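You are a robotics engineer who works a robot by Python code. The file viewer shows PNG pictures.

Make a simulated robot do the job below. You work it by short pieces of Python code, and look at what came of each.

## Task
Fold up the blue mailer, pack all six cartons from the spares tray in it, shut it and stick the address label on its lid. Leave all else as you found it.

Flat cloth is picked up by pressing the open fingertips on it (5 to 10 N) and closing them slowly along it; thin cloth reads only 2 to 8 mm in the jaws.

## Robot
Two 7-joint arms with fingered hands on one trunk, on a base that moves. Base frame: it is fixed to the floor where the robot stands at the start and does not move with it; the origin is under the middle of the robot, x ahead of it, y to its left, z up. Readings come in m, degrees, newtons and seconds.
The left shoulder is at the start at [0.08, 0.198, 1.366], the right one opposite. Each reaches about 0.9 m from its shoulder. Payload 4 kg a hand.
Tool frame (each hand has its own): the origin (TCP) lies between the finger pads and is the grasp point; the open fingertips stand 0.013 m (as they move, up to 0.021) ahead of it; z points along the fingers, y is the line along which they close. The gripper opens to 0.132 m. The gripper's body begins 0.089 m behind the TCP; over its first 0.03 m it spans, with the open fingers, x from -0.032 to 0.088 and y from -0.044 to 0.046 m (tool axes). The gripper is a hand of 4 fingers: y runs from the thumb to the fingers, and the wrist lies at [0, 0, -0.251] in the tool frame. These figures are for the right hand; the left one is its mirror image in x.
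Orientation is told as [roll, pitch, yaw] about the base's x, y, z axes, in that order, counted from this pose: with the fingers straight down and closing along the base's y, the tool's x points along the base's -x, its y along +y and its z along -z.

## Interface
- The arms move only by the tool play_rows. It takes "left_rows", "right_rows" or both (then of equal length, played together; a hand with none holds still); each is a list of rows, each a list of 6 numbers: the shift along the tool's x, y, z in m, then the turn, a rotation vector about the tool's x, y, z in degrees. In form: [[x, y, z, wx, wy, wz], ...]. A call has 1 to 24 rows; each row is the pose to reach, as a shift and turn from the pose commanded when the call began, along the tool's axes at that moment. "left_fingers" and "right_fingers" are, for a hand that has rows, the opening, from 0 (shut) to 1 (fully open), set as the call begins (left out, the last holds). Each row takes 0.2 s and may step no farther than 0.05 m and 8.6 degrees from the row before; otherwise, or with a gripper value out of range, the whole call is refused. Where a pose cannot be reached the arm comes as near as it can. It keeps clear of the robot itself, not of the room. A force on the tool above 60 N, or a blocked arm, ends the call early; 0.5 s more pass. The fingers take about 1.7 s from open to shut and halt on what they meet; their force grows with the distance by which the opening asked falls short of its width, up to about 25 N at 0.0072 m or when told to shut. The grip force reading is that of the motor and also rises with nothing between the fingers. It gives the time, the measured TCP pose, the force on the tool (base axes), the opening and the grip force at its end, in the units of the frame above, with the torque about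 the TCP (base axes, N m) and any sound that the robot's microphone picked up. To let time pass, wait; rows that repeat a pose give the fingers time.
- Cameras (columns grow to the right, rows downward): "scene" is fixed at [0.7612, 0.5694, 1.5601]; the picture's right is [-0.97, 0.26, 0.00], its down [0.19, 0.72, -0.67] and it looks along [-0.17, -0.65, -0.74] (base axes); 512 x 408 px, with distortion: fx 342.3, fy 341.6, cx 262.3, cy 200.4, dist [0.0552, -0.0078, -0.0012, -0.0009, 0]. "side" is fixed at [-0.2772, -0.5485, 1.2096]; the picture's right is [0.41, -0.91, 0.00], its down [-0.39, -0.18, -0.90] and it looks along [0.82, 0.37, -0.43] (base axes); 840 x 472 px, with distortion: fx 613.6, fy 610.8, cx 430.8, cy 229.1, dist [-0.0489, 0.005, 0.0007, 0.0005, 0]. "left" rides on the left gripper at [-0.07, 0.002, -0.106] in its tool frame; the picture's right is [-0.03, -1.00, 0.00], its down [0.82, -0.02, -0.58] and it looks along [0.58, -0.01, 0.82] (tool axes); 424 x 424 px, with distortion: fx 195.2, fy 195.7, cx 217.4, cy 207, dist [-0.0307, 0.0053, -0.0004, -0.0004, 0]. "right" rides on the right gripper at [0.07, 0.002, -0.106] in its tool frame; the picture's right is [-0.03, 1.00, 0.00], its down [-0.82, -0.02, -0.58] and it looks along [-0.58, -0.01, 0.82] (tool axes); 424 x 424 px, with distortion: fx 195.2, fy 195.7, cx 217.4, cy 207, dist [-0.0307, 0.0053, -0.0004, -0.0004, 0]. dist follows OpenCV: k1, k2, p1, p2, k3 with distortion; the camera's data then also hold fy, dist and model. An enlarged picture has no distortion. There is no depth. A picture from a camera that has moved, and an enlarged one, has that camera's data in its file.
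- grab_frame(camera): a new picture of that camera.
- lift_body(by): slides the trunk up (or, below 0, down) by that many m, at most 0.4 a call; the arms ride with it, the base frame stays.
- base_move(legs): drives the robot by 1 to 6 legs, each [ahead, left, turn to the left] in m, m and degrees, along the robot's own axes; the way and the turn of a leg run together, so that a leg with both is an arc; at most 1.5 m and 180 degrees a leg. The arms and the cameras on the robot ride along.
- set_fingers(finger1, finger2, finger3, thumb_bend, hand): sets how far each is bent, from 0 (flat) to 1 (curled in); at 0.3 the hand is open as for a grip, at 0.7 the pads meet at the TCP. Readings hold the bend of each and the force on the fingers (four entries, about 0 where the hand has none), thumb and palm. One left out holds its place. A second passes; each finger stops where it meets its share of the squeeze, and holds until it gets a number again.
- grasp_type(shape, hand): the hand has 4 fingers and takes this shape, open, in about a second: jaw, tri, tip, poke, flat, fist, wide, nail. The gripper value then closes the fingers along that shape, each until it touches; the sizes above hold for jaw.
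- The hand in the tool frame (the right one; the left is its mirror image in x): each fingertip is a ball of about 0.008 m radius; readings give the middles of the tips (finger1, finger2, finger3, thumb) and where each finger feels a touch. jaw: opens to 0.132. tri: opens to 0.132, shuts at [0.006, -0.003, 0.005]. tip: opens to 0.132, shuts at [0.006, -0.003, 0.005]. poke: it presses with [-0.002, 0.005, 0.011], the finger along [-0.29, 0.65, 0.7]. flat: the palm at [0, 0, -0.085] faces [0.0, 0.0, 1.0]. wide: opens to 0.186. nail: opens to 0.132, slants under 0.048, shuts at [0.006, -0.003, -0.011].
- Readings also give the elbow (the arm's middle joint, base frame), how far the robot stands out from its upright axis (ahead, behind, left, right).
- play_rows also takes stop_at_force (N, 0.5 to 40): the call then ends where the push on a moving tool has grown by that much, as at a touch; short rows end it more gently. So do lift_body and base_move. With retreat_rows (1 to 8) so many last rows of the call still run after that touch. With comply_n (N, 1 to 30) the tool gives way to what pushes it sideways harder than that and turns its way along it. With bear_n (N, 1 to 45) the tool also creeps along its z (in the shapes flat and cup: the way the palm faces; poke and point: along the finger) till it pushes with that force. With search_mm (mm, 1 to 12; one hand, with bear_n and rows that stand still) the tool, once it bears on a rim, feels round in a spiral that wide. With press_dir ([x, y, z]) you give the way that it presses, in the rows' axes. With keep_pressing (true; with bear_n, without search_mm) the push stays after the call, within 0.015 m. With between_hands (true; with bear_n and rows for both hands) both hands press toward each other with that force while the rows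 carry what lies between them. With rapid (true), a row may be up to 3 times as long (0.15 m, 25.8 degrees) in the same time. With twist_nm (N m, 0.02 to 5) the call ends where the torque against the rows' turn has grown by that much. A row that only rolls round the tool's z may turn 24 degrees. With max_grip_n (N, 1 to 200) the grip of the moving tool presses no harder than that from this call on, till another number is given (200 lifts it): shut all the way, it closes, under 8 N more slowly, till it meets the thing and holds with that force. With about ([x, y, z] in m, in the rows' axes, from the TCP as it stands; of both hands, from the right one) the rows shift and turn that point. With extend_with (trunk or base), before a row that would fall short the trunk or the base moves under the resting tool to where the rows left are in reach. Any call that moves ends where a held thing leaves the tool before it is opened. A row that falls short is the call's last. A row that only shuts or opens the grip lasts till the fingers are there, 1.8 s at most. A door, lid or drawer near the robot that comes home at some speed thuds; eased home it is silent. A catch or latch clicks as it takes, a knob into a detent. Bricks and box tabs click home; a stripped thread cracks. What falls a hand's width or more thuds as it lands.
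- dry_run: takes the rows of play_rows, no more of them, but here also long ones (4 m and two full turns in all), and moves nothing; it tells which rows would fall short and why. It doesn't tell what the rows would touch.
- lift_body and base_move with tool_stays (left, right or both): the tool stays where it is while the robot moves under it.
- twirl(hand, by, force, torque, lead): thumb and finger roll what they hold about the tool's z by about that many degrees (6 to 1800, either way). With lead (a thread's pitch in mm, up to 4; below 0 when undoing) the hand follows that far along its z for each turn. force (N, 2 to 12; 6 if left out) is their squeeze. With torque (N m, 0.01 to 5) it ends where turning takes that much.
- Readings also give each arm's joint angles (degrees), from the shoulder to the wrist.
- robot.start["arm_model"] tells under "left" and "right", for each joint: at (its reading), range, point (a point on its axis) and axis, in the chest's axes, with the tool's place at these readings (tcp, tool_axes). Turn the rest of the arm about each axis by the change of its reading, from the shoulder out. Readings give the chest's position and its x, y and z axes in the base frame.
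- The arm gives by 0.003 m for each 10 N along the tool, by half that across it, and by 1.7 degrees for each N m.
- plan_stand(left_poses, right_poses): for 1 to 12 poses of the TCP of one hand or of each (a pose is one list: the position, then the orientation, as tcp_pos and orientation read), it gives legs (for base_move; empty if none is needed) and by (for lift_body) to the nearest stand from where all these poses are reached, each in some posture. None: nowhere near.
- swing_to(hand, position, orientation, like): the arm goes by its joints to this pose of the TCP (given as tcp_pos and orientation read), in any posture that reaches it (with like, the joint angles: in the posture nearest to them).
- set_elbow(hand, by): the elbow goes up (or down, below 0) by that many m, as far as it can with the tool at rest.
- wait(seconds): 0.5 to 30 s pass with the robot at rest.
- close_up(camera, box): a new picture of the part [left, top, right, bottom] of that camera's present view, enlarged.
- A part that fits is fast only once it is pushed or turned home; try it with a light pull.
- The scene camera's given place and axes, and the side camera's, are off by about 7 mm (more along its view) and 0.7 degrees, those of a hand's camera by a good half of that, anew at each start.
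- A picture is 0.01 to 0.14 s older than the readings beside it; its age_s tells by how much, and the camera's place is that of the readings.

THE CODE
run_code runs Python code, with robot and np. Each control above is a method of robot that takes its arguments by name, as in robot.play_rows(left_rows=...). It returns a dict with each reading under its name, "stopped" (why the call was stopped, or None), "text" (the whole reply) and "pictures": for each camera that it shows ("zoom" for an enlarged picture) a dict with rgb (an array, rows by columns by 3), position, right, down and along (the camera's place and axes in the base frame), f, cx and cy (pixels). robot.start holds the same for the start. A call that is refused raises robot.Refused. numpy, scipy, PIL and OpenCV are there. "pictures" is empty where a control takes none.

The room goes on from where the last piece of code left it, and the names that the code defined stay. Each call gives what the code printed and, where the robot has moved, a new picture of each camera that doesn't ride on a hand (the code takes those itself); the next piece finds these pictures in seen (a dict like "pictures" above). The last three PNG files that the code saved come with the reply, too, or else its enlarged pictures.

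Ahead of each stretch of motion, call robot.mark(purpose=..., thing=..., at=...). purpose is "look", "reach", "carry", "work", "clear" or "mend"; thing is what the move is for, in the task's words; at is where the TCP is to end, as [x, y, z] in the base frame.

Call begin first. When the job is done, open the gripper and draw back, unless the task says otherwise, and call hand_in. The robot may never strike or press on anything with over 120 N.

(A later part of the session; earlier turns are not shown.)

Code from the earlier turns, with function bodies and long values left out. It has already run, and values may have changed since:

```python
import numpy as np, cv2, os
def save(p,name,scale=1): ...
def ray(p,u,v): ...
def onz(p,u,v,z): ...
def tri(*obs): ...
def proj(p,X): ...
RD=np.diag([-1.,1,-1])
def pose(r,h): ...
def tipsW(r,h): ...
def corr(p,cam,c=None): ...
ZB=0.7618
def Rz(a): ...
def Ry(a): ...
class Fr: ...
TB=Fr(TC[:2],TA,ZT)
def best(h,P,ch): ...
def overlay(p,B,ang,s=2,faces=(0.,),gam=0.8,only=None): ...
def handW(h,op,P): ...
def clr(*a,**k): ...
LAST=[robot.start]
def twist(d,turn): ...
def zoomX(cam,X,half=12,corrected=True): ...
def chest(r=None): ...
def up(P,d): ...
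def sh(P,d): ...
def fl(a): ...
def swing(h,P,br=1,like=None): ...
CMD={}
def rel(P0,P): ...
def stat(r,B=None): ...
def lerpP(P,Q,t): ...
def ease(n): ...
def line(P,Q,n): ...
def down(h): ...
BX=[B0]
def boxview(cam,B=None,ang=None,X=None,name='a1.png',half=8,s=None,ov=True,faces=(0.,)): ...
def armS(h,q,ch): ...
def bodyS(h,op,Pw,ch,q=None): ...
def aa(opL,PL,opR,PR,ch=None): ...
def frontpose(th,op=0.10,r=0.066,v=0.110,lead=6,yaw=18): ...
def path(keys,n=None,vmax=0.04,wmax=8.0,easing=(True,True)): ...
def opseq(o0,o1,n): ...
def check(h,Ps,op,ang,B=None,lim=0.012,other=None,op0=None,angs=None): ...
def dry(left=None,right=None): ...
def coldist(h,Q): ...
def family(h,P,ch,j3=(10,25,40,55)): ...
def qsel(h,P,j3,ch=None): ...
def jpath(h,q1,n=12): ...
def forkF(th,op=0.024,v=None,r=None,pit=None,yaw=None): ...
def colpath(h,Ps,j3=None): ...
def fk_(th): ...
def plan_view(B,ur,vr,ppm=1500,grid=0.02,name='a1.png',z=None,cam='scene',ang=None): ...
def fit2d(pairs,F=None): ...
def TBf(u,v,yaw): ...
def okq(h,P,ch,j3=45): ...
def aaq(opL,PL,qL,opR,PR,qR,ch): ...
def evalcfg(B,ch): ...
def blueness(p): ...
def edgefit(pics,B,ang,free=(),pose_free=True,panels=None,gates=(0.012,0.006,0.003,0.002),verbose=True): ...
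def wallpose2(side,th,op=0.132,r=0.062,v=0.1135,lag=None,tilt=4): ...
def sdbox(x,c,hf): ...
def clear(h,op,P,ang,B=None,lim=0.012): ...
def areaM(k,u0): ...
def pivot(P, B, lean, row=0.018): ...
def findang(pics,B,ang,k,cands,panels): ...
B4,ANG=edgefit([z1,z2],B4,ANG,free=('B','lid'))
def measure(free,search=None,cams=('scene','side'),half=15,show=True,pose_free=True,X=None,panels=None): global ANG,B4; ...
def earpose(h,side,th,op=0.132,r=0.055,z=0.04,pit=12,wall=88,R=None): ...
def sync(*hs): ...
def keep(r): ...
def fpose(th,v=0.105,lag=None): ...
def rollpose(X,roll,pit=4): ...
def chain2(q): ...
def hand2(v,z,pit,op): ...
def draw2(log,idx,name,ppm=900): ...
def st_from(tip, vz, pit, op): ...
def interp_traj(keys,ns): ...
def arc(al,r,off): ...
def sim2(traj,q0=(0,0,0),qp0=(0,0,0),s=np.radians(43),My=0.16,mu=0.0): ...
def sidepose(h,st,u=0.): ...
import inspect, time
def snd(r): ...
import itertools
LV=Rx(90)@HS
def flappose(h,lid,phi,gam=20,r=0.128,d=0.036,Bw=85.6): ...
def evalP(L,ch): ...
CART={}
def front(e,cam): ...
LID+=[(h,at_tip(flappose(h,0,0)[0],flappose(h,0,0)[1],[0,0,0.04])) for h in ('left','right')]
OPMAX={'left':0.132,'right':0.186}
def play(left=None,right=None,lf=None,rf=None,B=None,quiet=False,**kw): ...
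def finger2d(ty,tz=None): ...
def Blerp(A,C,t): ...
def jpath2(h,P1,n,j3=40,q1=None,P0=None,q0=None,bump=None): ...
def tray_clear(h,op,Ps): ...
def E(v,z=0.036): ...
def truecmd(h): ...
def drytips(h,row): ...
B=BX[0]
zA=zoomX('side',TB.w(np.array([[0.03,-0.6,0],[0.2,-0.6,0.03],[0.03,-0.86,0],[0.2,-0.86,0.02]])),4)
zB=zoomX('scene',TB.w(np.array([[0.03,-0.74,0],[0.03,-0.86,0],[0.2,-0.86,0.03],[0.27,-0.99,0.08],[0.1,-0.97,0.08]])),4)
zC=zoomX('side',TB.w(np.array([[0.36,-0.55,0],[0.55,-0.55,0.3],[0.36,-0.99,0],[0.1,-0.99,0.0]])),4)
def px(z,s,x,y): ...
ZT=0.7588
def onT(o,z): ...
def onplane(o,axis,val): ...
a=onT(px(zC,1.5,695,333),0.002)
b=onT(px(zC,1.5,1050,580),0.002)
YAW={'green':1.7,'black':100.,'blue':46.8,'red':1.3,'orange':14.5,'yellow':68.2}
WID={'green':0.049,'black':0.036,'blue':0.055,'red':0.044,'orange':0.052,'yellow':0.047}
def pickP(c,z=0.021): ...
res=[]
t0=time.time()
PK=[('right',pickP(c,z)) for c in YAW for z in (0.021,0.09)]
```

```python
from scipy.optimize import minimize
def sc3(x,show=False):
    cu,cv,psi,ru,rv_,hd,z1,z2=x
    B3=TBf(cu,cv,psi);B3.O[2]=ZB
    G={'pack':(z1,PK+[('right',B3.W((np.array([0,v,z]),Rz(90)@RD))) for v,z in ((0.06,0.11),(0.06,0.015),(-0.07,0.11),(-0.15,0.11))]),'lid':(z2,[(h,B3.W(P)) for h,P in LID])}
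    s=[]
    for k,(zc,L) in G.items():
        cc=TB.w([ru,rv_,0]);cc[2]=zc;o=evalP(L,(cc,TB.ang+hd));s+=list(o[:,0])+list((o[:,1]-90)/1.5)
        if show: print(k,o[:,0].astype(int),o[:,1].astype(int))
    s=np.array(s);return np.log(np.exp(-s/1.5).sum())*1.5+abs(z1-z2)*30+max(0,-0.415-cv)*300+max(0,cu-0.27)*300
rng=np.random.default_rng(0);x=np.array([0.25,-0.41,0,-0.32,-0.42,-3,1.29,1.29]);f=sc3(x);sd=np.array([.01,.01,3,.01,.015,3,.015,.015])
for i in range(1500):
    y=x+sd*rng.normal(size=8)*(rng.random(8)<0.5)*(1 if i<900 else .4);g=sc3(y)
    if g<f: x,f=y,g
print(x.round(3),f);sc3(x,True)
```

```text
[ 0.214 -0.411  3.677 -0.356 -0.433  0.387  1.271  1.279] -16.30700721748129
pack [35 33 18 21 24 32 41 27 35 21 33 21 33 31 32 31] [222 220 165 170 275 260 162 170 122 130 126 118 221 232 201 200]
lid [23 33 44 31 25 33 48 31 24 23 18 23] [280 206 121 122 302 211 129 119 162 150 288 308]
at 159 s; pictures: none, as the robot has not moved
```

```python
c,a=chest()
for dz in (0,0.06,0.12,0.175):
    ch=(c+[0,0,dz],a);m,Q=best('right',pose(LAST[0],'right'),ch);print(dz,m[1].round(),Q[1].round(),clr('left',0.075,up(B.L(CMD['left']),max(dz,0.012)),ANG,B,0.02))
robot.mark(purpose='clear',thing='floor of the blue mailer',at=fl(up(CMD['left'],0.175)[0]))
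r=keep(robot.lift_body(by=0.175,tool_stays='right'));sync();stat(r,B)
zs=measure(('B','F'));B=BX[0]
```

```text
0 22.0 [ -12.   13.   73.   25.   55. -142.    7.] {'base': (3.0, 'f-1+1.3'), 'eBL': (17.9, 'f+1-1.0'), 'eFL': (18.0, 'f-1-1.0'), 'sL': (17.1, 'f+1-1.0'), 'iL': (14.5, 'f+1-1.0'), 'table': (6.0, 'f-1+1.3')}
0.06 28.0 [ -12.   11.   59.   36.   51. -136.    2.] {'sL': (16.8, 'f+1-1.1'), 'iL': (15.4, 'f+1-1.1')}
0.12 38.0 [ -12.   12.   49.   40.   44. -126.   -4.] {}
0.175 41.0 [ -12.   15.   37.   43.   39. -116.  -10.] {}
| right hand out of reach, approached as far as the arm can: row 1
| heard: click, click, click, click
L [ 2.9 36.  46.6] z [ 0. -0. -1.] F [ 0.   0.8 -0.7] M [-0.03 -0.03  0.02] op 0.0762 grip 0.0 ff [0.0, 0.0, 0.0, 0.0, 0.0, 0.0] q [ -14   47   44    7   42 -121  -64]
R [   2.5 -132.6   14.9] z [ 0. -0. -1.] F [-0.3 -0.5  5.2] M [ 0.04 -0.02 -0.02] op 0.0094 grip 7.5 ff [2.0, 2.1, 2.5, 0.0, 2.8, 0.1] q [ -12   11   71   25   51 -136    2]
t 161.6 chest z 1.1263
shift [0.9 1.1] yaw 0.19 {'B': (np.float64(86.1), np.float64(0.1)), 'F': (np.float64(85.7), np.float64(0.3))} | n {'F': 23, 'eBL': 0, 'eBR': 2, 'eFL': 1, 'eFR': 0, 'iL': 1, 'iR': 0, 'lid': 2, 'dL': 40, 'dR': 24, 'tuck': 67} med 0.37
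at 162 s; pictures: scene, side, a1.png, a2.png
```

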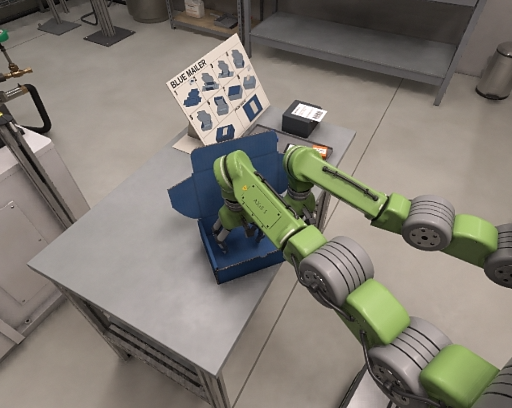

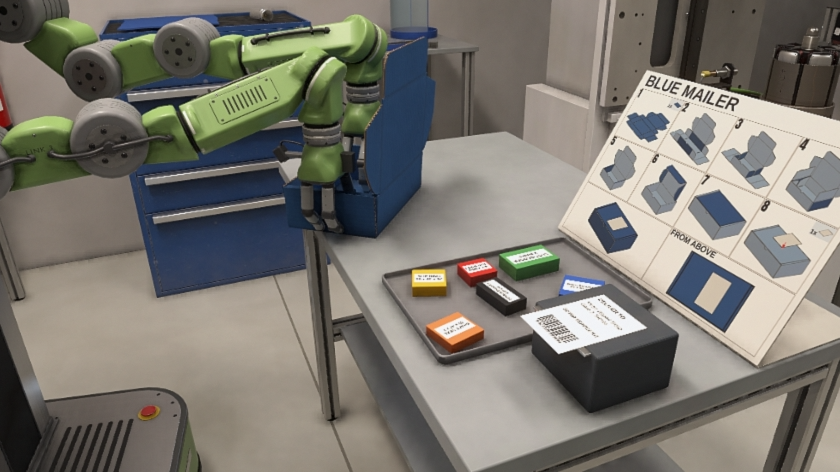

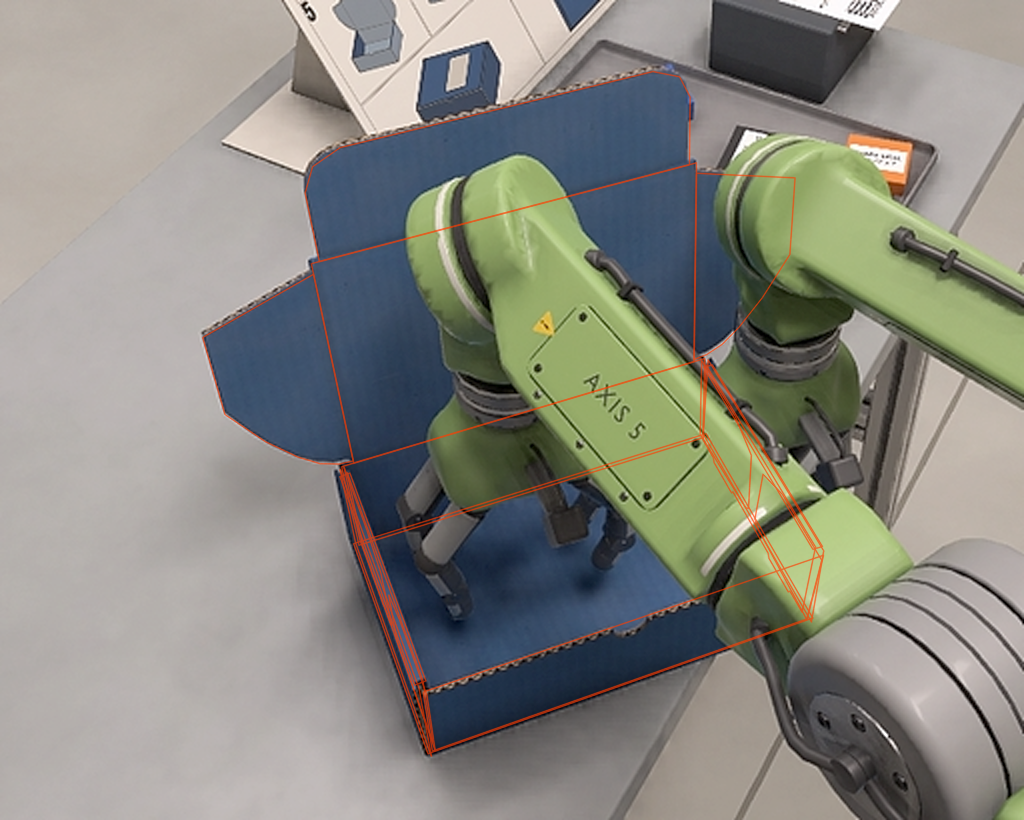

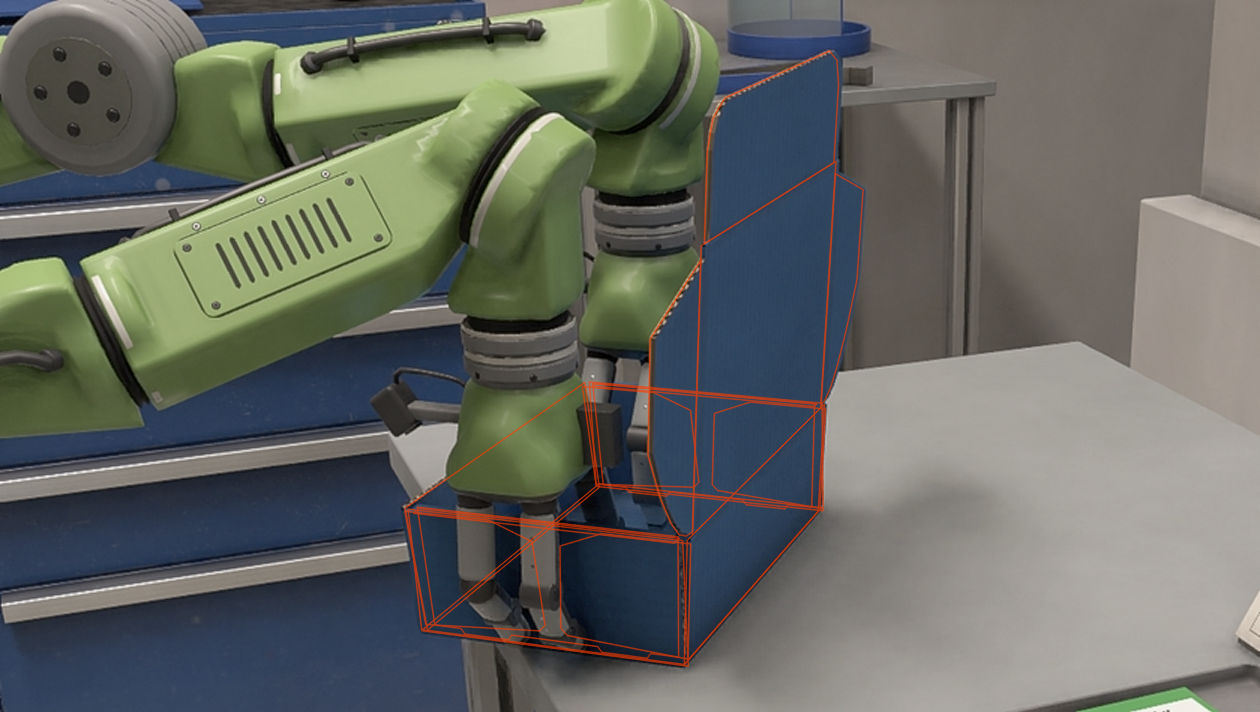

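```python
print(r['trunk travel left (down, up)'])
def gam(a,g=0.6): return (255*(a/255.)**g).astype(np.uint8)
p=robot.grab_frame(camera='left')['pictures']['left'];pc=corr(p,'left');save(gam(p['rgb']),'l.png',2)
def zX(cam,X,half):
    base=corr(robot.grab_frame(camera=cam)['pictures'][cam],cam);q=proj(base,X);h,w=base['rgb'].shape[:2]
    box=[max(0,q[:,0].min()-half),max(0,q[:,1].min()-half),min(w,q[:,0].max()+half),min(h,q[:,1].max()+half)]
    return corr(robot.close_up(camera=cam,box=[int(b) for b in box])['pictures']['zoom'],cam)
T=[]
for sv in (1,-1):
    z=zX('left',B.w(np.array([[-0.065,sv*0.118,0],[-0.022,sv*0.118,0]])),8);T.append(cv2.resize(gam(z['rgb']),None,fx=1.7,fy=1.7,interpolation=cv2.INTER_CUBIC))
save(np.hstack(T),'a1.png')
```

```text
[-0.536, 0.304]
at 162 s; pictures: l.png, a1.png
```

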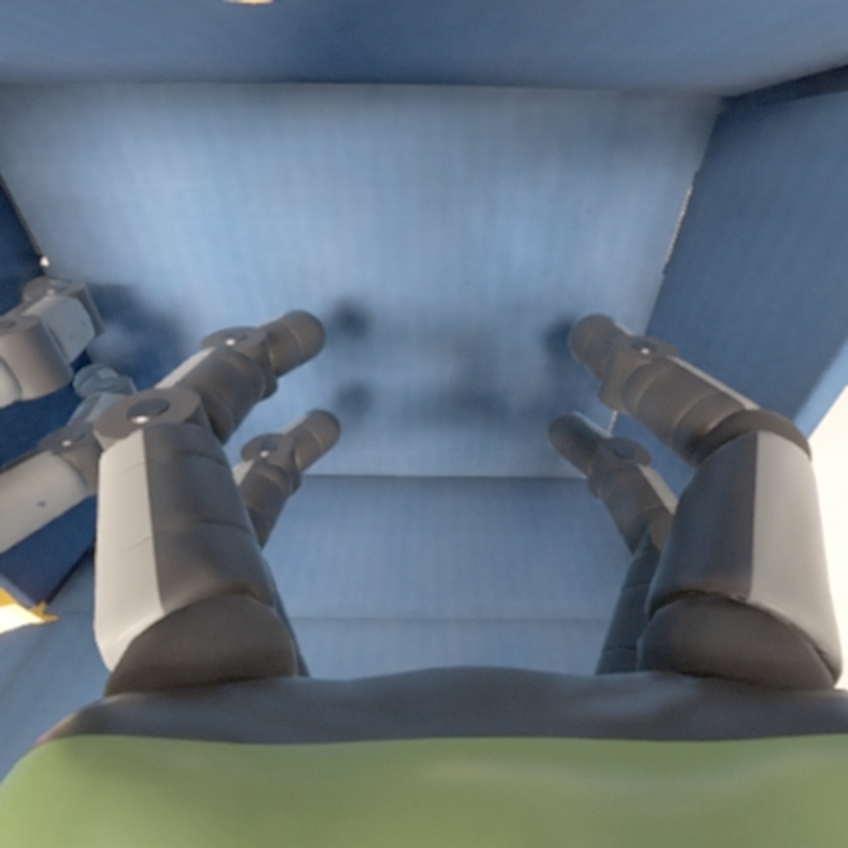

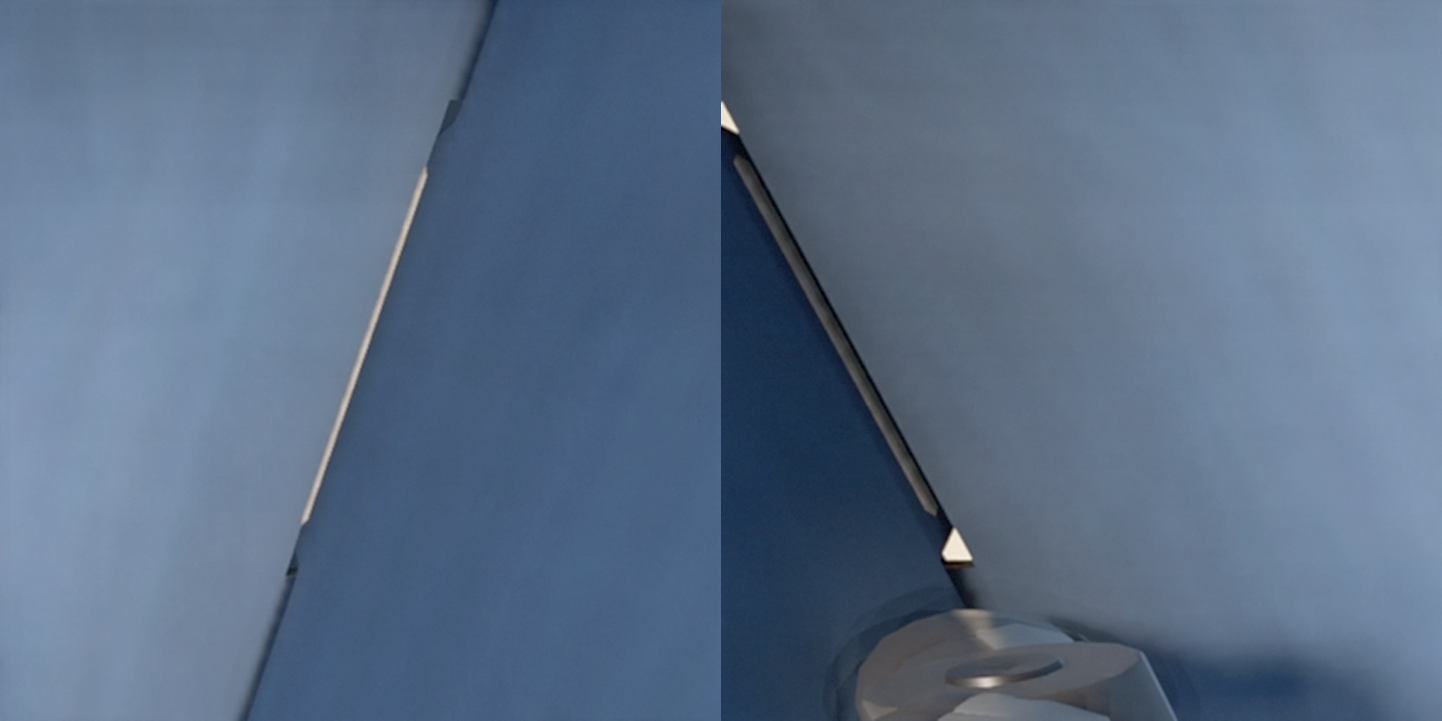

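```python
rx,ry,rh=LAST[0]['robot x, y, heading'];stb=Fr(np.array([rx,ry]),rh)
st3=TBf(-0.352,-0.433,0);B3=TBf(0.235,-0.41,0);B3.O[2]=ZB
o=stb.w(st3.l(B3.O));B3p=Fr(o[:2],rh+B3.ang-st3.ang);B3p.O[2]=ZB;print(TB.l(B3p.O),B3p.ang-TB.ang)
Rg=up(B.L(CMD['right']),0.002);print(Rg[0])
PARK=(np.array([0.02,0.25,0.115]),Rz(-90)@LV)
print('cam dir',-PARK[1][:,0], flappose('left',0,0)[1][:,0])
cl=B.L(CMD['left'])
kL=[CMD['left'],B.W((np.array([0.0,0.04,0.10]),cl[1])),B.W((np.array([-0.03,0.12,0.118]),Rz(-12)@cl[1])),B3p.W(PARK)]
pL=path(kL,vmax=0.036);n=len(pL)
Bs=[B]*2+[Blerp(B,B3p,t) for t in ease(n-2)];pR=[b.W(Rg) for b in Bs]
check('left',pL,0.075,ANG,B,-1,(0.02,pR));print(colpath('left',pL));check('right',pR,0.02,ANG,B,-1);print(colpath('right',pR))
print([clr('left',0.075,b.L(P),ANG,b,0.02) for b,P in zip(Bs,pL)])
print([best('left',P,chest())[0][1].round() for P in pL])
dry(pL,pR)
```

```text
[ 0.0381 -0.3222  0.003 ] -10.326240534168122
[-0.0007 -0.134   0.0172]
cam dir [-0.  1. -0.] [ 0.0262 -0.9397  0.341 ]
left 12 rows; step [0.036 7.983] margin 11 (11, array([   8.,   26.,   74.,   13.,   61., -149., -127.])) 
   clear {} 
   arms (46, 'f-1+1.1', 'f+1+1.0', 0)
[273, 275, 280, 285, 285, 280, 275, 270, 261, 250, 241, 236]
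right 12 rows; step [0.003 3.814] margin 22 (4, array([ -11.,   11.,   72.,   24.,   51., -136.,   -6.])) 
   clear {} 
   arms (999,)
[190, 190, 190, 190, 190, 190, 190, 191, 191, 192, 193, 193]
[{'sL': (17.3, 'f+1-1.1'), 'iL': (15.9, 'f+1-1.1')}, {}, {}, {}, {}, {}, {}, {}, {}, {}, {}, {}]
[np.float64(26.0), np.float64(22.0), np.float64(20.0), np.float64(18.0), np.float64(17.0), np.float64(15.0), np.float64(15.0), np.float64(15.0), np.float64(15.0), np.float64(13.0), np.float64(11.0), np.float64(11.0)]
DRY: every row is in reach
left fingertips at the last pose, as now bent (base frame): [[0.805, 0.248, 0.872], [0.777, 0.225, 0.872], [0.831, 0.154, 0.872], [0.862, 0.175, 0.872]]
right fingertips at the last pose, as now bent (base frame): [[0.506, 0.013, 0.776], [0.527, -0.016, 0.776], [0.51, -0.029, 0.777], [0.488, 0.0, 0.776]]
at 162 s; pictures: scene, side
```

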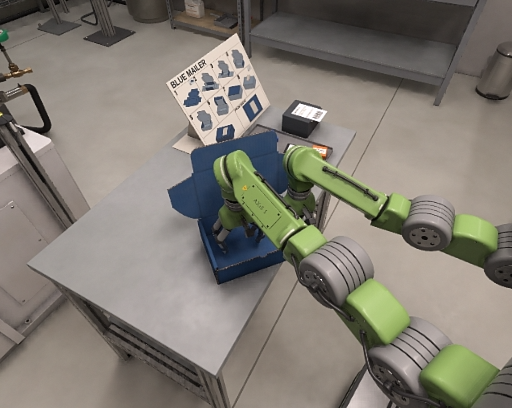

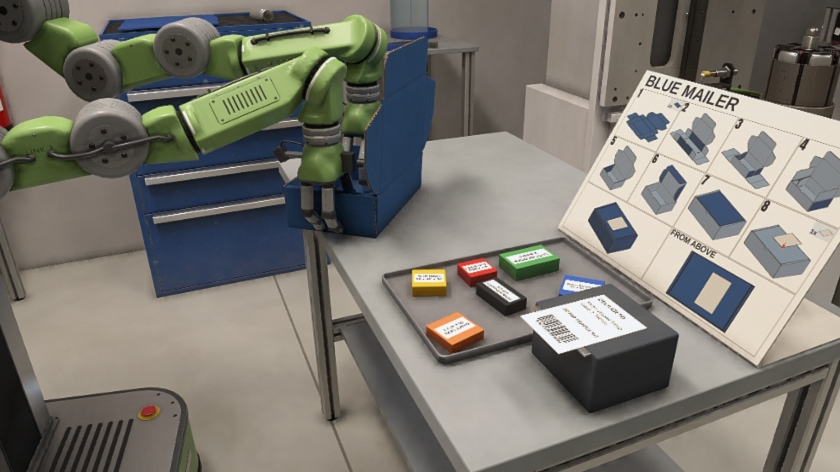

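```python
robot.mark(purpose='carry',thing='blue mailer to the packing place beside the tray',at=fl(B3.W(Rg)[0]))
r=play(pL,pR,B=B3p);BX[0]=B3p
zs=measure(('B','F'),show=False)
if not r['stopped']:
    rx,ry,rh=LAST[0]['robot x, y, heading'];stb=Fr(np.array([rx,ry]),rh)
    leg=twist(stb.l(st3.O)[:2],st3.ang-rh);print(leg)
    r=keep(robot.base_move(legs=[leg]));sync();BX[0]=B3;stat(r,B3)
    print(TB.l(np.r_[r['robot x, y, heading'][:2],0])[:2],r['robot x, y, heading'][2]-TB.ang)
    zs=measure(('B','F'));B=BX[0];print(TB.l(B.O),B.ang-TB.ang)
```

```text
L [ 20.7 251.7 114.6] z [ 0.  0. -1.] F [ 0.1  0.  -0.2] M [-0.01 -0.01 -0.01] op 0.0762 grip 0.1 ff [0.0, 0.0, 0.0, 0.1, 0.1, 0.0] q [   8   26   71   18   66 -155 -122]
R [  -1.7 -133.3   18.1] z [ 0.   -0.01 -1.  ] F [-0.1 -0.3  0.4] M [ 0.01 -0.01 -0.04] op 0.0051 grip 7.2 ff [3.9, 2.8, 4.1, 0.1, 2.5, 0.0] q [ -10   12   67   30   54 -141  -26]
t 165.1 chest z 1.126
shift [2.4 3.2] yaw -1.78 {'B': (np.float64(86.1), np.float64(0.1)), 'F': (np.float64(86.2), np.float64(0.2))} | n {'F': 34, 'eBL': 0, 'eBR': 1, 'eFL': 0, 'eFR': 0, 'iL': 2, 'iR': 1, 'lid': 2, 'dL': 27, 'dR': 38, 'tuck': 71} med 0.36
[0.20845227605895433, -0.1756451385980408, 10.326240534168122]
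L [ 22.8 253.7 115.3] z [ 0.  0. -1.] F [ 0.2 -0.1 -0.1] M [-0.   -0.01  0.01] op 0.0762 grip 0.1 ff [0.0, 0.0, 0.1, 0.0, 0.0, 0.0] q [   8   26   71   18   66 -155 -122]
R [   0.5 -132.    17.3] z [ 0. -0. -1.] F [-1.   0.4  0.5] M [-0.04 -0.02  0.  ] op 0.0058 grip 7.2 ff [2.8, 3.5, 3.3, 0.0, 3.2, 0.0] q [ -10   12   67   30   54 -141  -26]
t 167.7 chest z 1.125
[-0.3462 -0.4314] -0.02624053416812444
shift [-0.4  4.7] yaw 0.42 {'B': (np.float64(85.9), np.float64(0.1)), 'F': (np.float64(85.6), np.float64(0.2))} | n {'F': 37, 'eBL': 0, 'eBR': 0, 'eFL': 1, 'eFR': 2, 'iL': 1, 'iR': 2, 'lid': 0, 'dL': 6, 'dR': 29, 'tuck': 59} med 0.56
[ 0.2346 -0.4053  0.003 ] 0.41707592282755
at 168 s; pictures: scene, side, a1.png, a2.png
```

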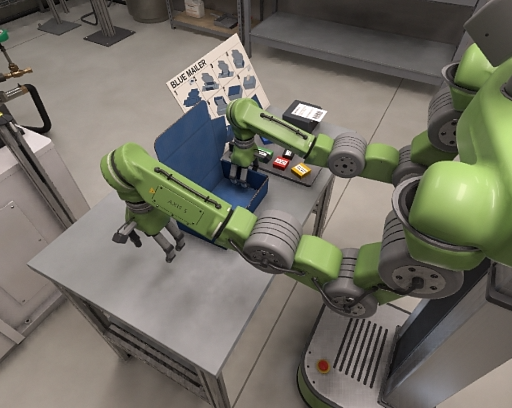

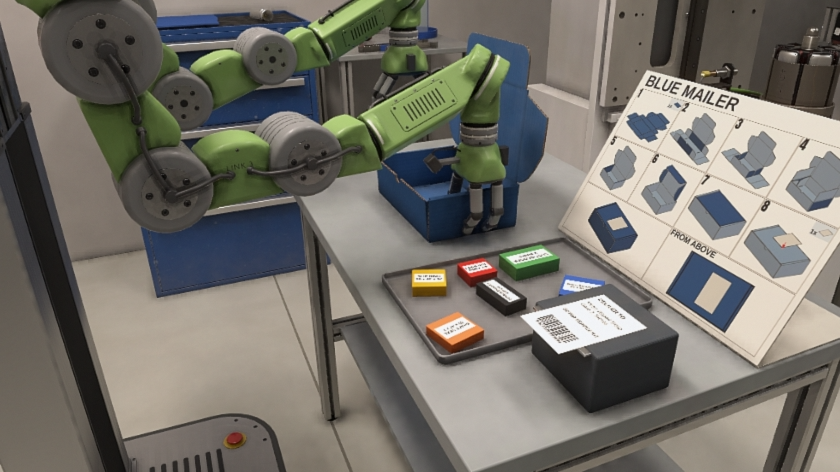

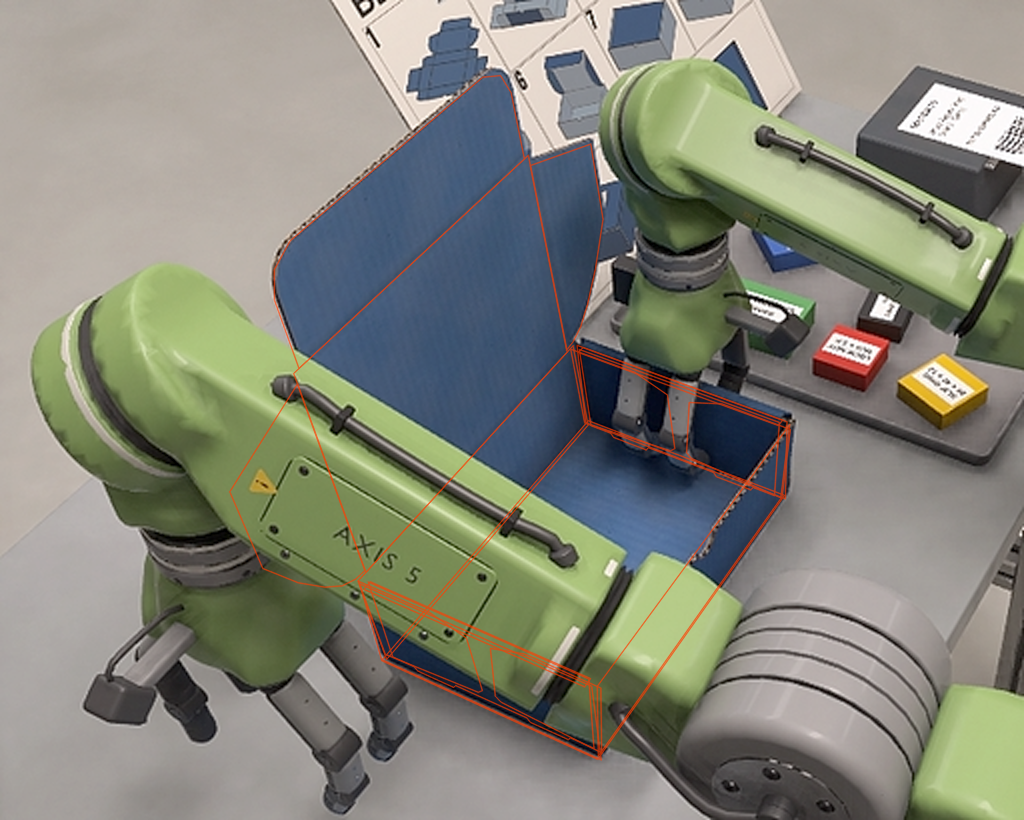

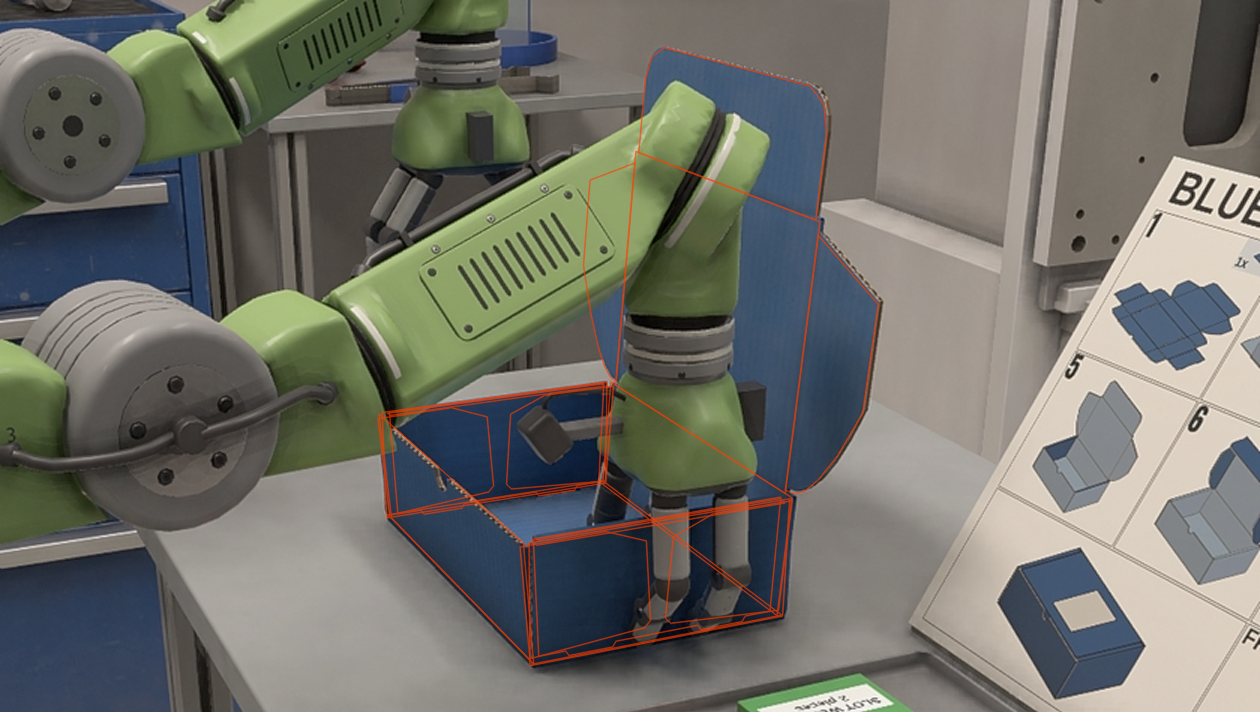

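```python
robot.mark(purpose='clear',thing='right wall of the blue mailer',at=fl(up(CMD['right'],0.15)[0]))
r=play(right=[CMD['right'],sh(CMD['right'],B.R@np.array([0,0.004,0.001]))],rf=0.05)
print(np.round(B.l(tipsW(r,'right'))*1000,1))
tv=B.l(tipsW(r,'right'))[:,1]
if tv.max()>-0.106 and tv.min()<-0.139:
    r=keep(robot.lift_body(by=0.15));sync();stat(r,B)
    r=keep(robot.grasp_type(shape='jaw',hand='right'));OPMAX['right']=0.132;sync();stat(r,B)
    zs=measure(('B','F','lid'));B=BX[0];print(TB.l(B.O),B.ang-TB.ang)
    p=robot.grab_frame(camera='right')['pictures']['right'];save(overlay(corr(p,'right'),BX[0],ANG,2),'r.png')
```

```text
L [ 25.1 248.8 115.1] z [ 0.  0. -1.] F [-0.1  0.6  0.5] M [ 0.01 -0.02  0.02] op 0.0762 grip 0.2 ff [0.0, 0.0, 0.0, 0.1, 0.0, 0.0] q [   8   26   71   18   66 -155 -122]
R [  -0.9 -133.5   17.9] z [ 0. -0. -1.] F [-0.4  0.4 -0.2] M [ 0.01 -0.   -0.01] op 0.0535 grip 0.0 ff [0.0, 0.0, 0.0, 0.1, 0.1, 0.0] q [ -10   12   67   30   54 -141  -25]
t 169.6 chest z 1.125
[[ -18.9  -95.    13. ]
 [  17.2  -95.8   13.4]
 [  17.3 -164.8   11.9]
 [ -18.9 -166.1   13.2]]
L [ 23.9 247.1 264.1] z [-0.  0. -1.] F [ 0.   0.6 -0.6] M [0.   0.   0.04] op 0.0762 grip 0.0 ff [0.0, 0.0, 0.1, 0.0, 0.0, 0.1] q [   8   26   72   17   66 -155 -122]
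R [  -0.8 -133.7  167.7] z [ 0. -0. -1.] F [-0.1  0.4 -0.2] M [-0.02  0.01  0.  ] op 0.0501 grip 0.1 ff [0.0, 0.0, 0.0, 0.0, 0.0, 0.1] q [ -10   12   68   29   54 -141  -26]
t 172.0 chest z 1.2718
L [ 24.3 247.2 265.2] z [ 0.  0. -1.] F [ 1.  -0.6  0. ] M [ 0.04  0.01 -0.01] op 0.0762 grip 0.1 ff [0.0, 0.1, 0.0, 0.0, 0.0, 0.0] q [   8   26   72   17   66 -155 -122]
R [  -1.2 -133.2  168.8] z [ 0. -0. -1.] F [-0.2 -0.6  0.2] M [-0.02 -0.01  0.01] op 0.1234 grip 0.0 ff [0.0, 0.0, 0.0, 0.0, 0.1, 0.1] q [ -10   12   68   29   54 -141  -25]
t 172.9 chest z 1.2718
shift [-2.6 -2. ] yaw -0.18 {'B': (np.float64(84.5), np.float64(0.3)), 'F': (np.float64(86.6), np.float64(0.2)), 'lid': (np.float64(1.1), np.float64(0.4))} | n {'F': 35, 'eBL': 0, 'eBR': 0, 'eFL': 1, 'eFR': 0, 'iL': 9, 'iR': 6, 'lid': 1, 'dL': 12, 'dR': 28, 'tuck': 34} med 0.46
[ 0.232  -0.4073  0.003 ] 0.23911551151992683
at 173 s; pictures: scene, side, a1.png, a2.png, r.png
```

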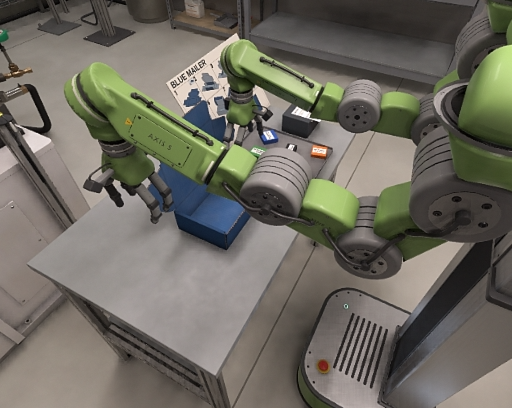

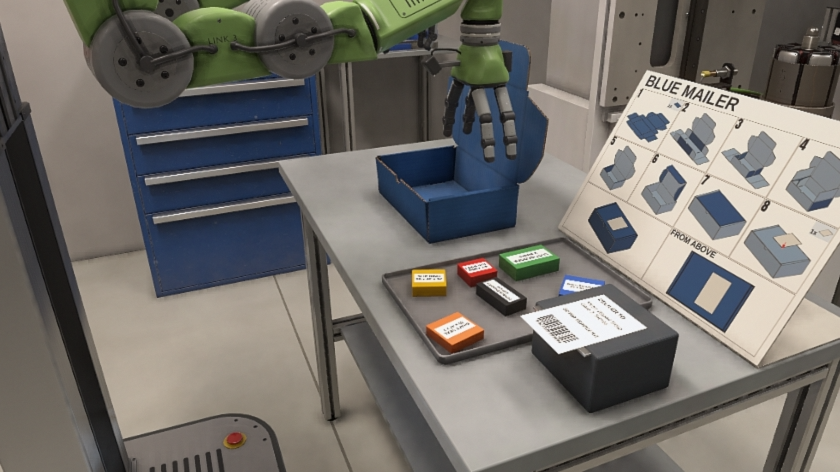

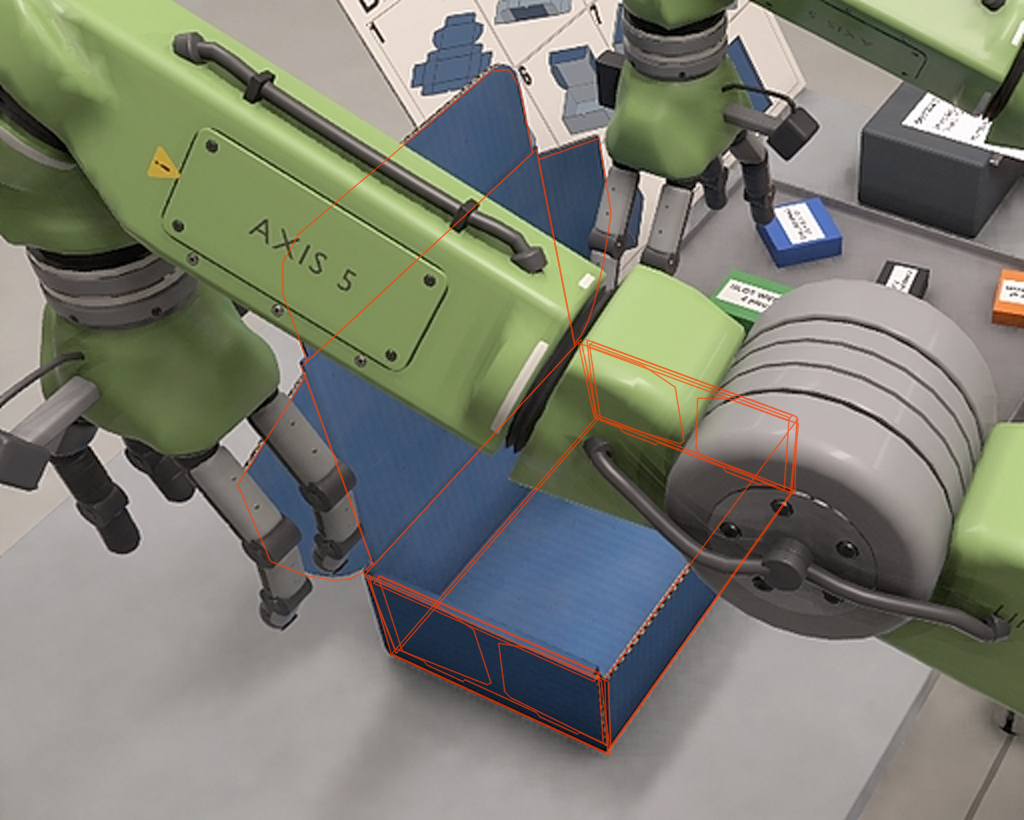

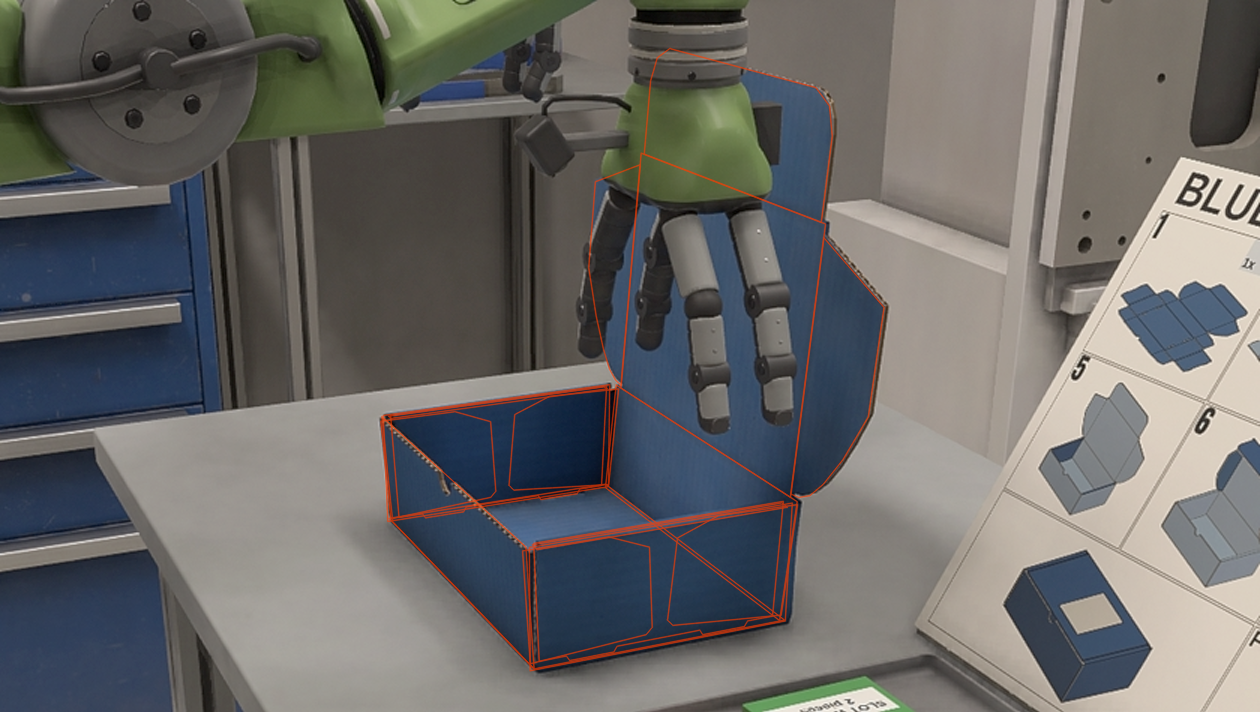

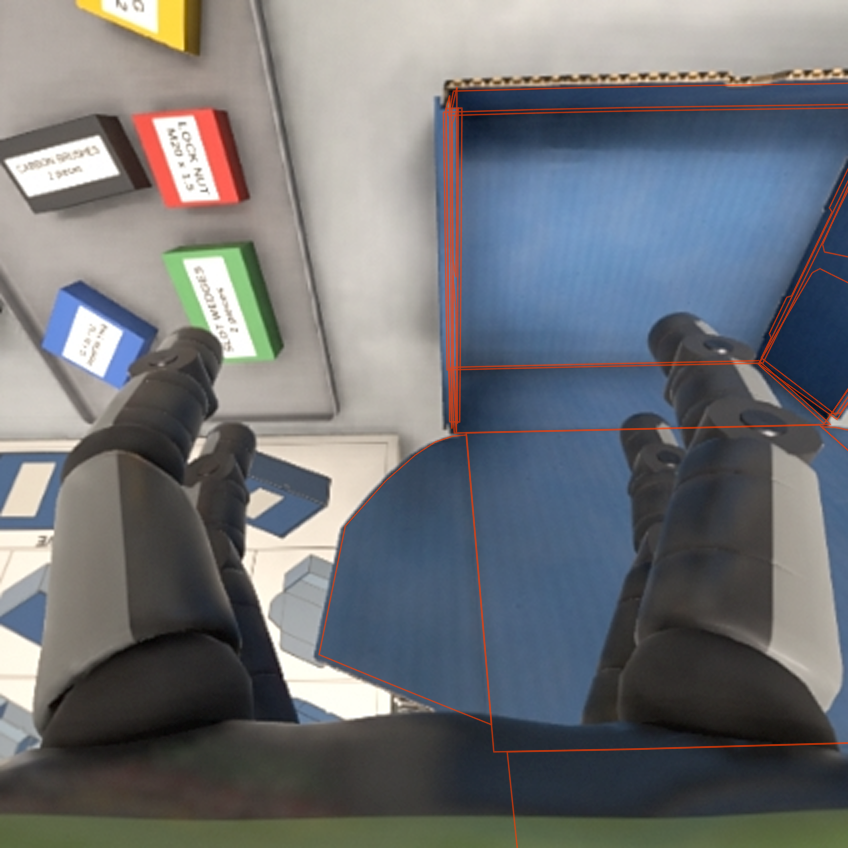

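```python
def cbox(c):
    cen,ang_,a,b=CART[c];return cen,ang_,a,b
LEFT=set(CART)
def env(h,op,P,skip=()):
    X,r_,N=handW(h,op,P);x=TB.l(X);o={}
    for c in LEFT:
        if c in skip: continue
        cen,an,a,b=CART[c];y=(x-np.r_[cen[:2],0])@Rz(an);o[c]=(sdbox(y,[0,0,cen[2]/2],[a/2,b/2,cen[2]/2])-r_).min()
    o['rim']=(np.minimum.reduce([sdbox(x,[0.2,-0.8433,0.007],[0.165,0.002,0.007]),sdbox(x,[0.2,-0.626,0.007],[0.165,0.002,0.007]),sdbox(x,[0.0387,-0.735,0.007],[0.002,0.11,0.007]),sdbox(x,[0.362,-0.735,0.007],[0.002,0.11,0.007])])-r_).min()
    o['printer']=(sdbox(x,[0.203,-0.918,0.038],[0.055,0.06,0.038])-r_).min()
    o['label']=(sdbox(x,[0.174,-0.919,0.076],[0.057,0.038,0.001])-r_).min()
    y=(x-[0.382,-0.78,0])@Ry(29.5);o['card']=(sdbox(y,[0,0,0.152],[0.002,0.212,0.152])-r_).min()
    return o
def envpath(h,op,Ps,skip=(),lim=0.012):
    w={}
    for i,P in enumerate(Ps):
        for k,v in env(h,op,P,skip).items():
            if v<lim and v*1000<w.get(k,(99,))[0]: w[k]=(round(v*1000,1),i)
    return w
def drawcarts(p,s=2):
    im=cv2.resize(p['rgb'],None,fx=s,fy=s,interpolation=cv2.INTER_CUBIC)
    for c in LEFT:
        cen,an,a,b=CART[c];X=TB.w(cen+np.array([[a,b,0],[a,-b,0],[-a,-b,0],[-a,b,0]])/2@Rz(an).T)
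        if ((X-p['position'])@p['along']).min()<0.02: continue
        q=(proj(p,X)+.5)*s-.5
        if np.abs(q).max()<5000: cv2.polylines(im,[(q*16).astype(np.int32)],True,(255,0,255),1,cv2.LINE_AA,4)
    return im
z=corr(robot.close_up(camera='right',box=[0,0,160,210])['pictures']['zoom'],'right');save(drawcarts(z),'r.png')
for c in YAW: print(c,envpath('right',WID[c]+0.01,[pickP(c)],skip=(c,)))
print(Ry(29.5)@[0,0,1])
P1=pickP('green');cr=CMD['right']
pR=path([cr,lerpP(up(cr,0.0),up(P1,0.10),0.6),up(P1,0.055),P1],vmax=0.04)
check('right',pR,0.061,ANG,B,0.02,(0.075,CMD['left']),op0=0.13);print(envpath('right',0.061,pR,skip=('green',)));dry(right=pR)
```

```text
green {'blue': (np.float64(7.6), 0), 'rim': (np.float64(4.0), 0)}
black {'green': (np.float64(6.7), 0)}
blue {'rim': (np.float64(6.9), 0)}
red {'black': (np.float64(-7.9), 0), 'rim': (np.float64(0.5), 0)}
orange {'rim': (np.float64(-4.8), 0)}
yellow {'red': (np.float64(-1.5), 0), 'black': (np.float64(9.2), 0), 'rim': (np.float64(3.3), 0)}
[0.4924 0.     0.8704]
right 8 rows; step [0.039 0.436] margin 22 (0, array([  -8.,   12.,   66.,   32.,   55., -142.,  -26.])) 
   clear {'table': (7.8, 'f+1+1.3', 7)} 
   arms (265, 'arm0', 'arm0', 0)
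{'blue': (np.float64(7.2), 7), 'rim': (np.float64(3.4), 7)}
DRY: every row is in reach
right fingertips at the last pose, as now bent (base frame): [[0.559, -0.277, 0.775], [0.586, -0.301, 0.774], [0.489, -0.412, 0.775], [0.462, -0.389, 0.775]]
at 173 s; pictures: scene, side, r.png
```

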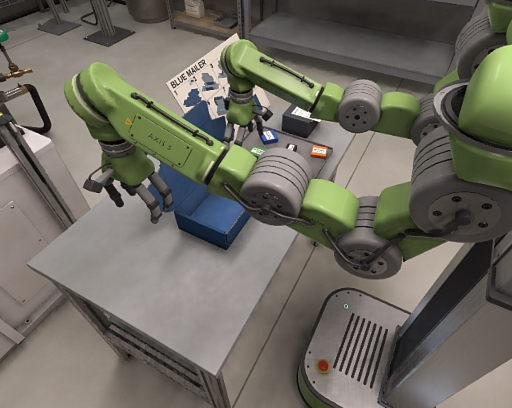

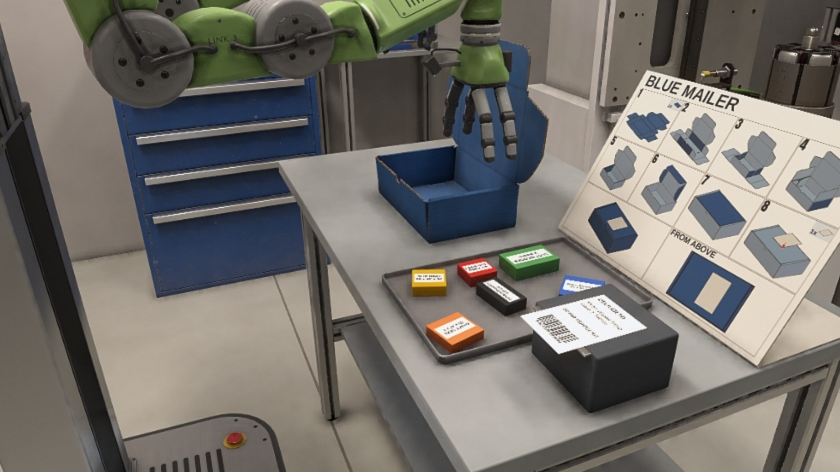

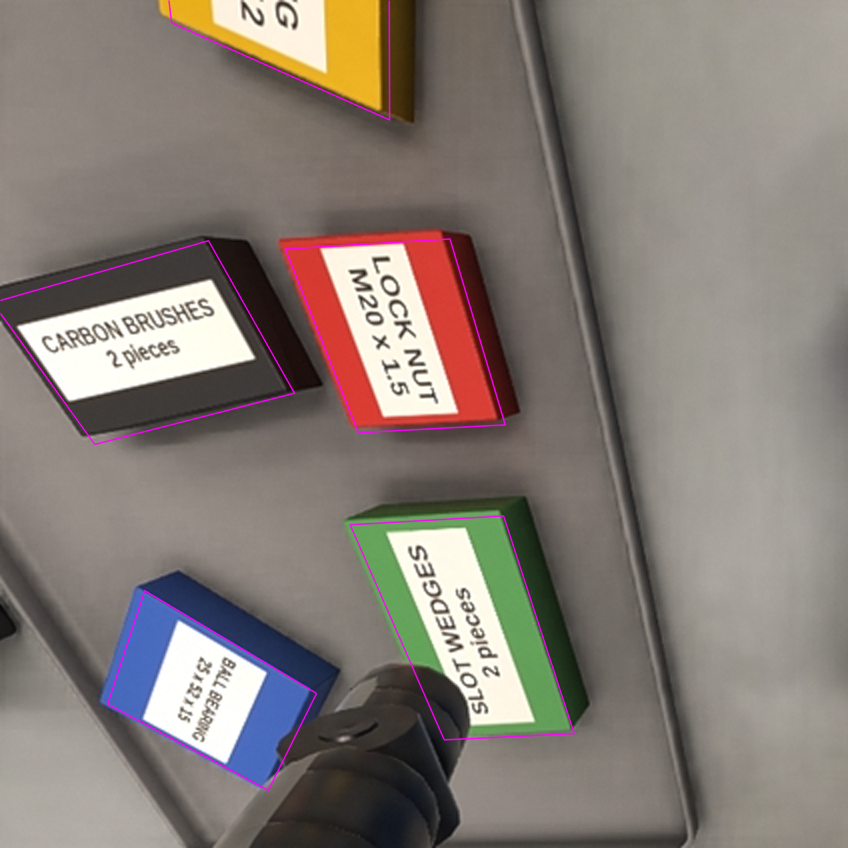

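```python
OFF=np.array([-0.001,-0.001,0])
def pickP(c,z=0.0215,d=(0,0)): return TB.W((np.r_[CART[c][0][:2],z]+OFF+Rz(YAW[c])@np.r_[d,0],Rz(YAW[c])@RD))
P1=pickP('green');cr=CMD['right']
pR=path([cr,lerpP(cr,up(P1,0.10),0.6),up(P1,0.05),P1],vmax=0.036)
robot.mark(purpose='reach',thing='green carton',at=fl(P1[0]))
r=play(right=pR,rf=0.061,B=TB)
p=corr(robot.grab_frame(camera='right')['pictures']['right'],'right');save(drawcarts(p),'r.png')
if not r['stopped'] and abs(r['right_wrist_force'][2])<2.5:
    r=play(right=[CMD['right']],rf=0,max_grip_n=10,B=TB)
    print(r['right_fingertips'],r['right_touch'])
    p=corr(robot.grab_frame(camera='right')['pictures']['right'],'right');save(drawcarts(p),'r2.png')
```

```text
L [ 257.1 -158.5  268.3] z [ 0.  0. -1.] F [ 0.1 -0.6  0. ] M [-0.03  0.02  0.  ] op 0.0762 grip 0.1 ff [0.0, 0.1, 0.0, 0.1, 0.0, 0.1] q [   8   26   72   17   66 -155 -122]
R [ 252.8 -682.3   21.8] z [ 0.  0. -1.] F [-0.  -0.3  0.1] M [-0.   -0.01 -0.01] op 0.0608 grip 0.0 ff [0.0, 0.0, 0.1, 0.1, 0.1, 0.0] q [   6   18   39   36   38 -114  -60]
t 175.2 chest z 1.2718
L [ 257.2 -158.4  268.4] z [ 0.  0. -1.] F [ 0.9  0.5 -0.7] M [ 0.01 -0.01  0.01] op 0.0762 grip 0.0 ff [0.1, 0.0, 0.1, 0.0, 0.0, 0.1] q [   8   26   72   17   66 -155 -122]
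R [ 253.1 -682.8   22.9] z [ 0.  0. -1.] F [-0.3  0.7  0.4] M [ 0.    0.   -0.02] op 0.0464 grip 9.7 ff [8.5, 8.6, 8.6, 0.0, 8.5, 0.0] q [   6   18   39   36   38 -114  -60]
t 176.5 chest z 1.2718
[[0.0171, 0.0308, 0.0052], [-0.0178, 0.0313, 0.005], [-0.0179, -0.0296, 0.0052], [0.0186, -0.0308, 0.0047]] [[0.0183, 0.0248, 0.0049], [-0.0183, 0.0246, 0.0051], [-0.0181, -0.0246, 0.0044], [0.018, -0.025, 0.0046]]
at 177 s; pictures: scene, side, r.png, r2.png
```

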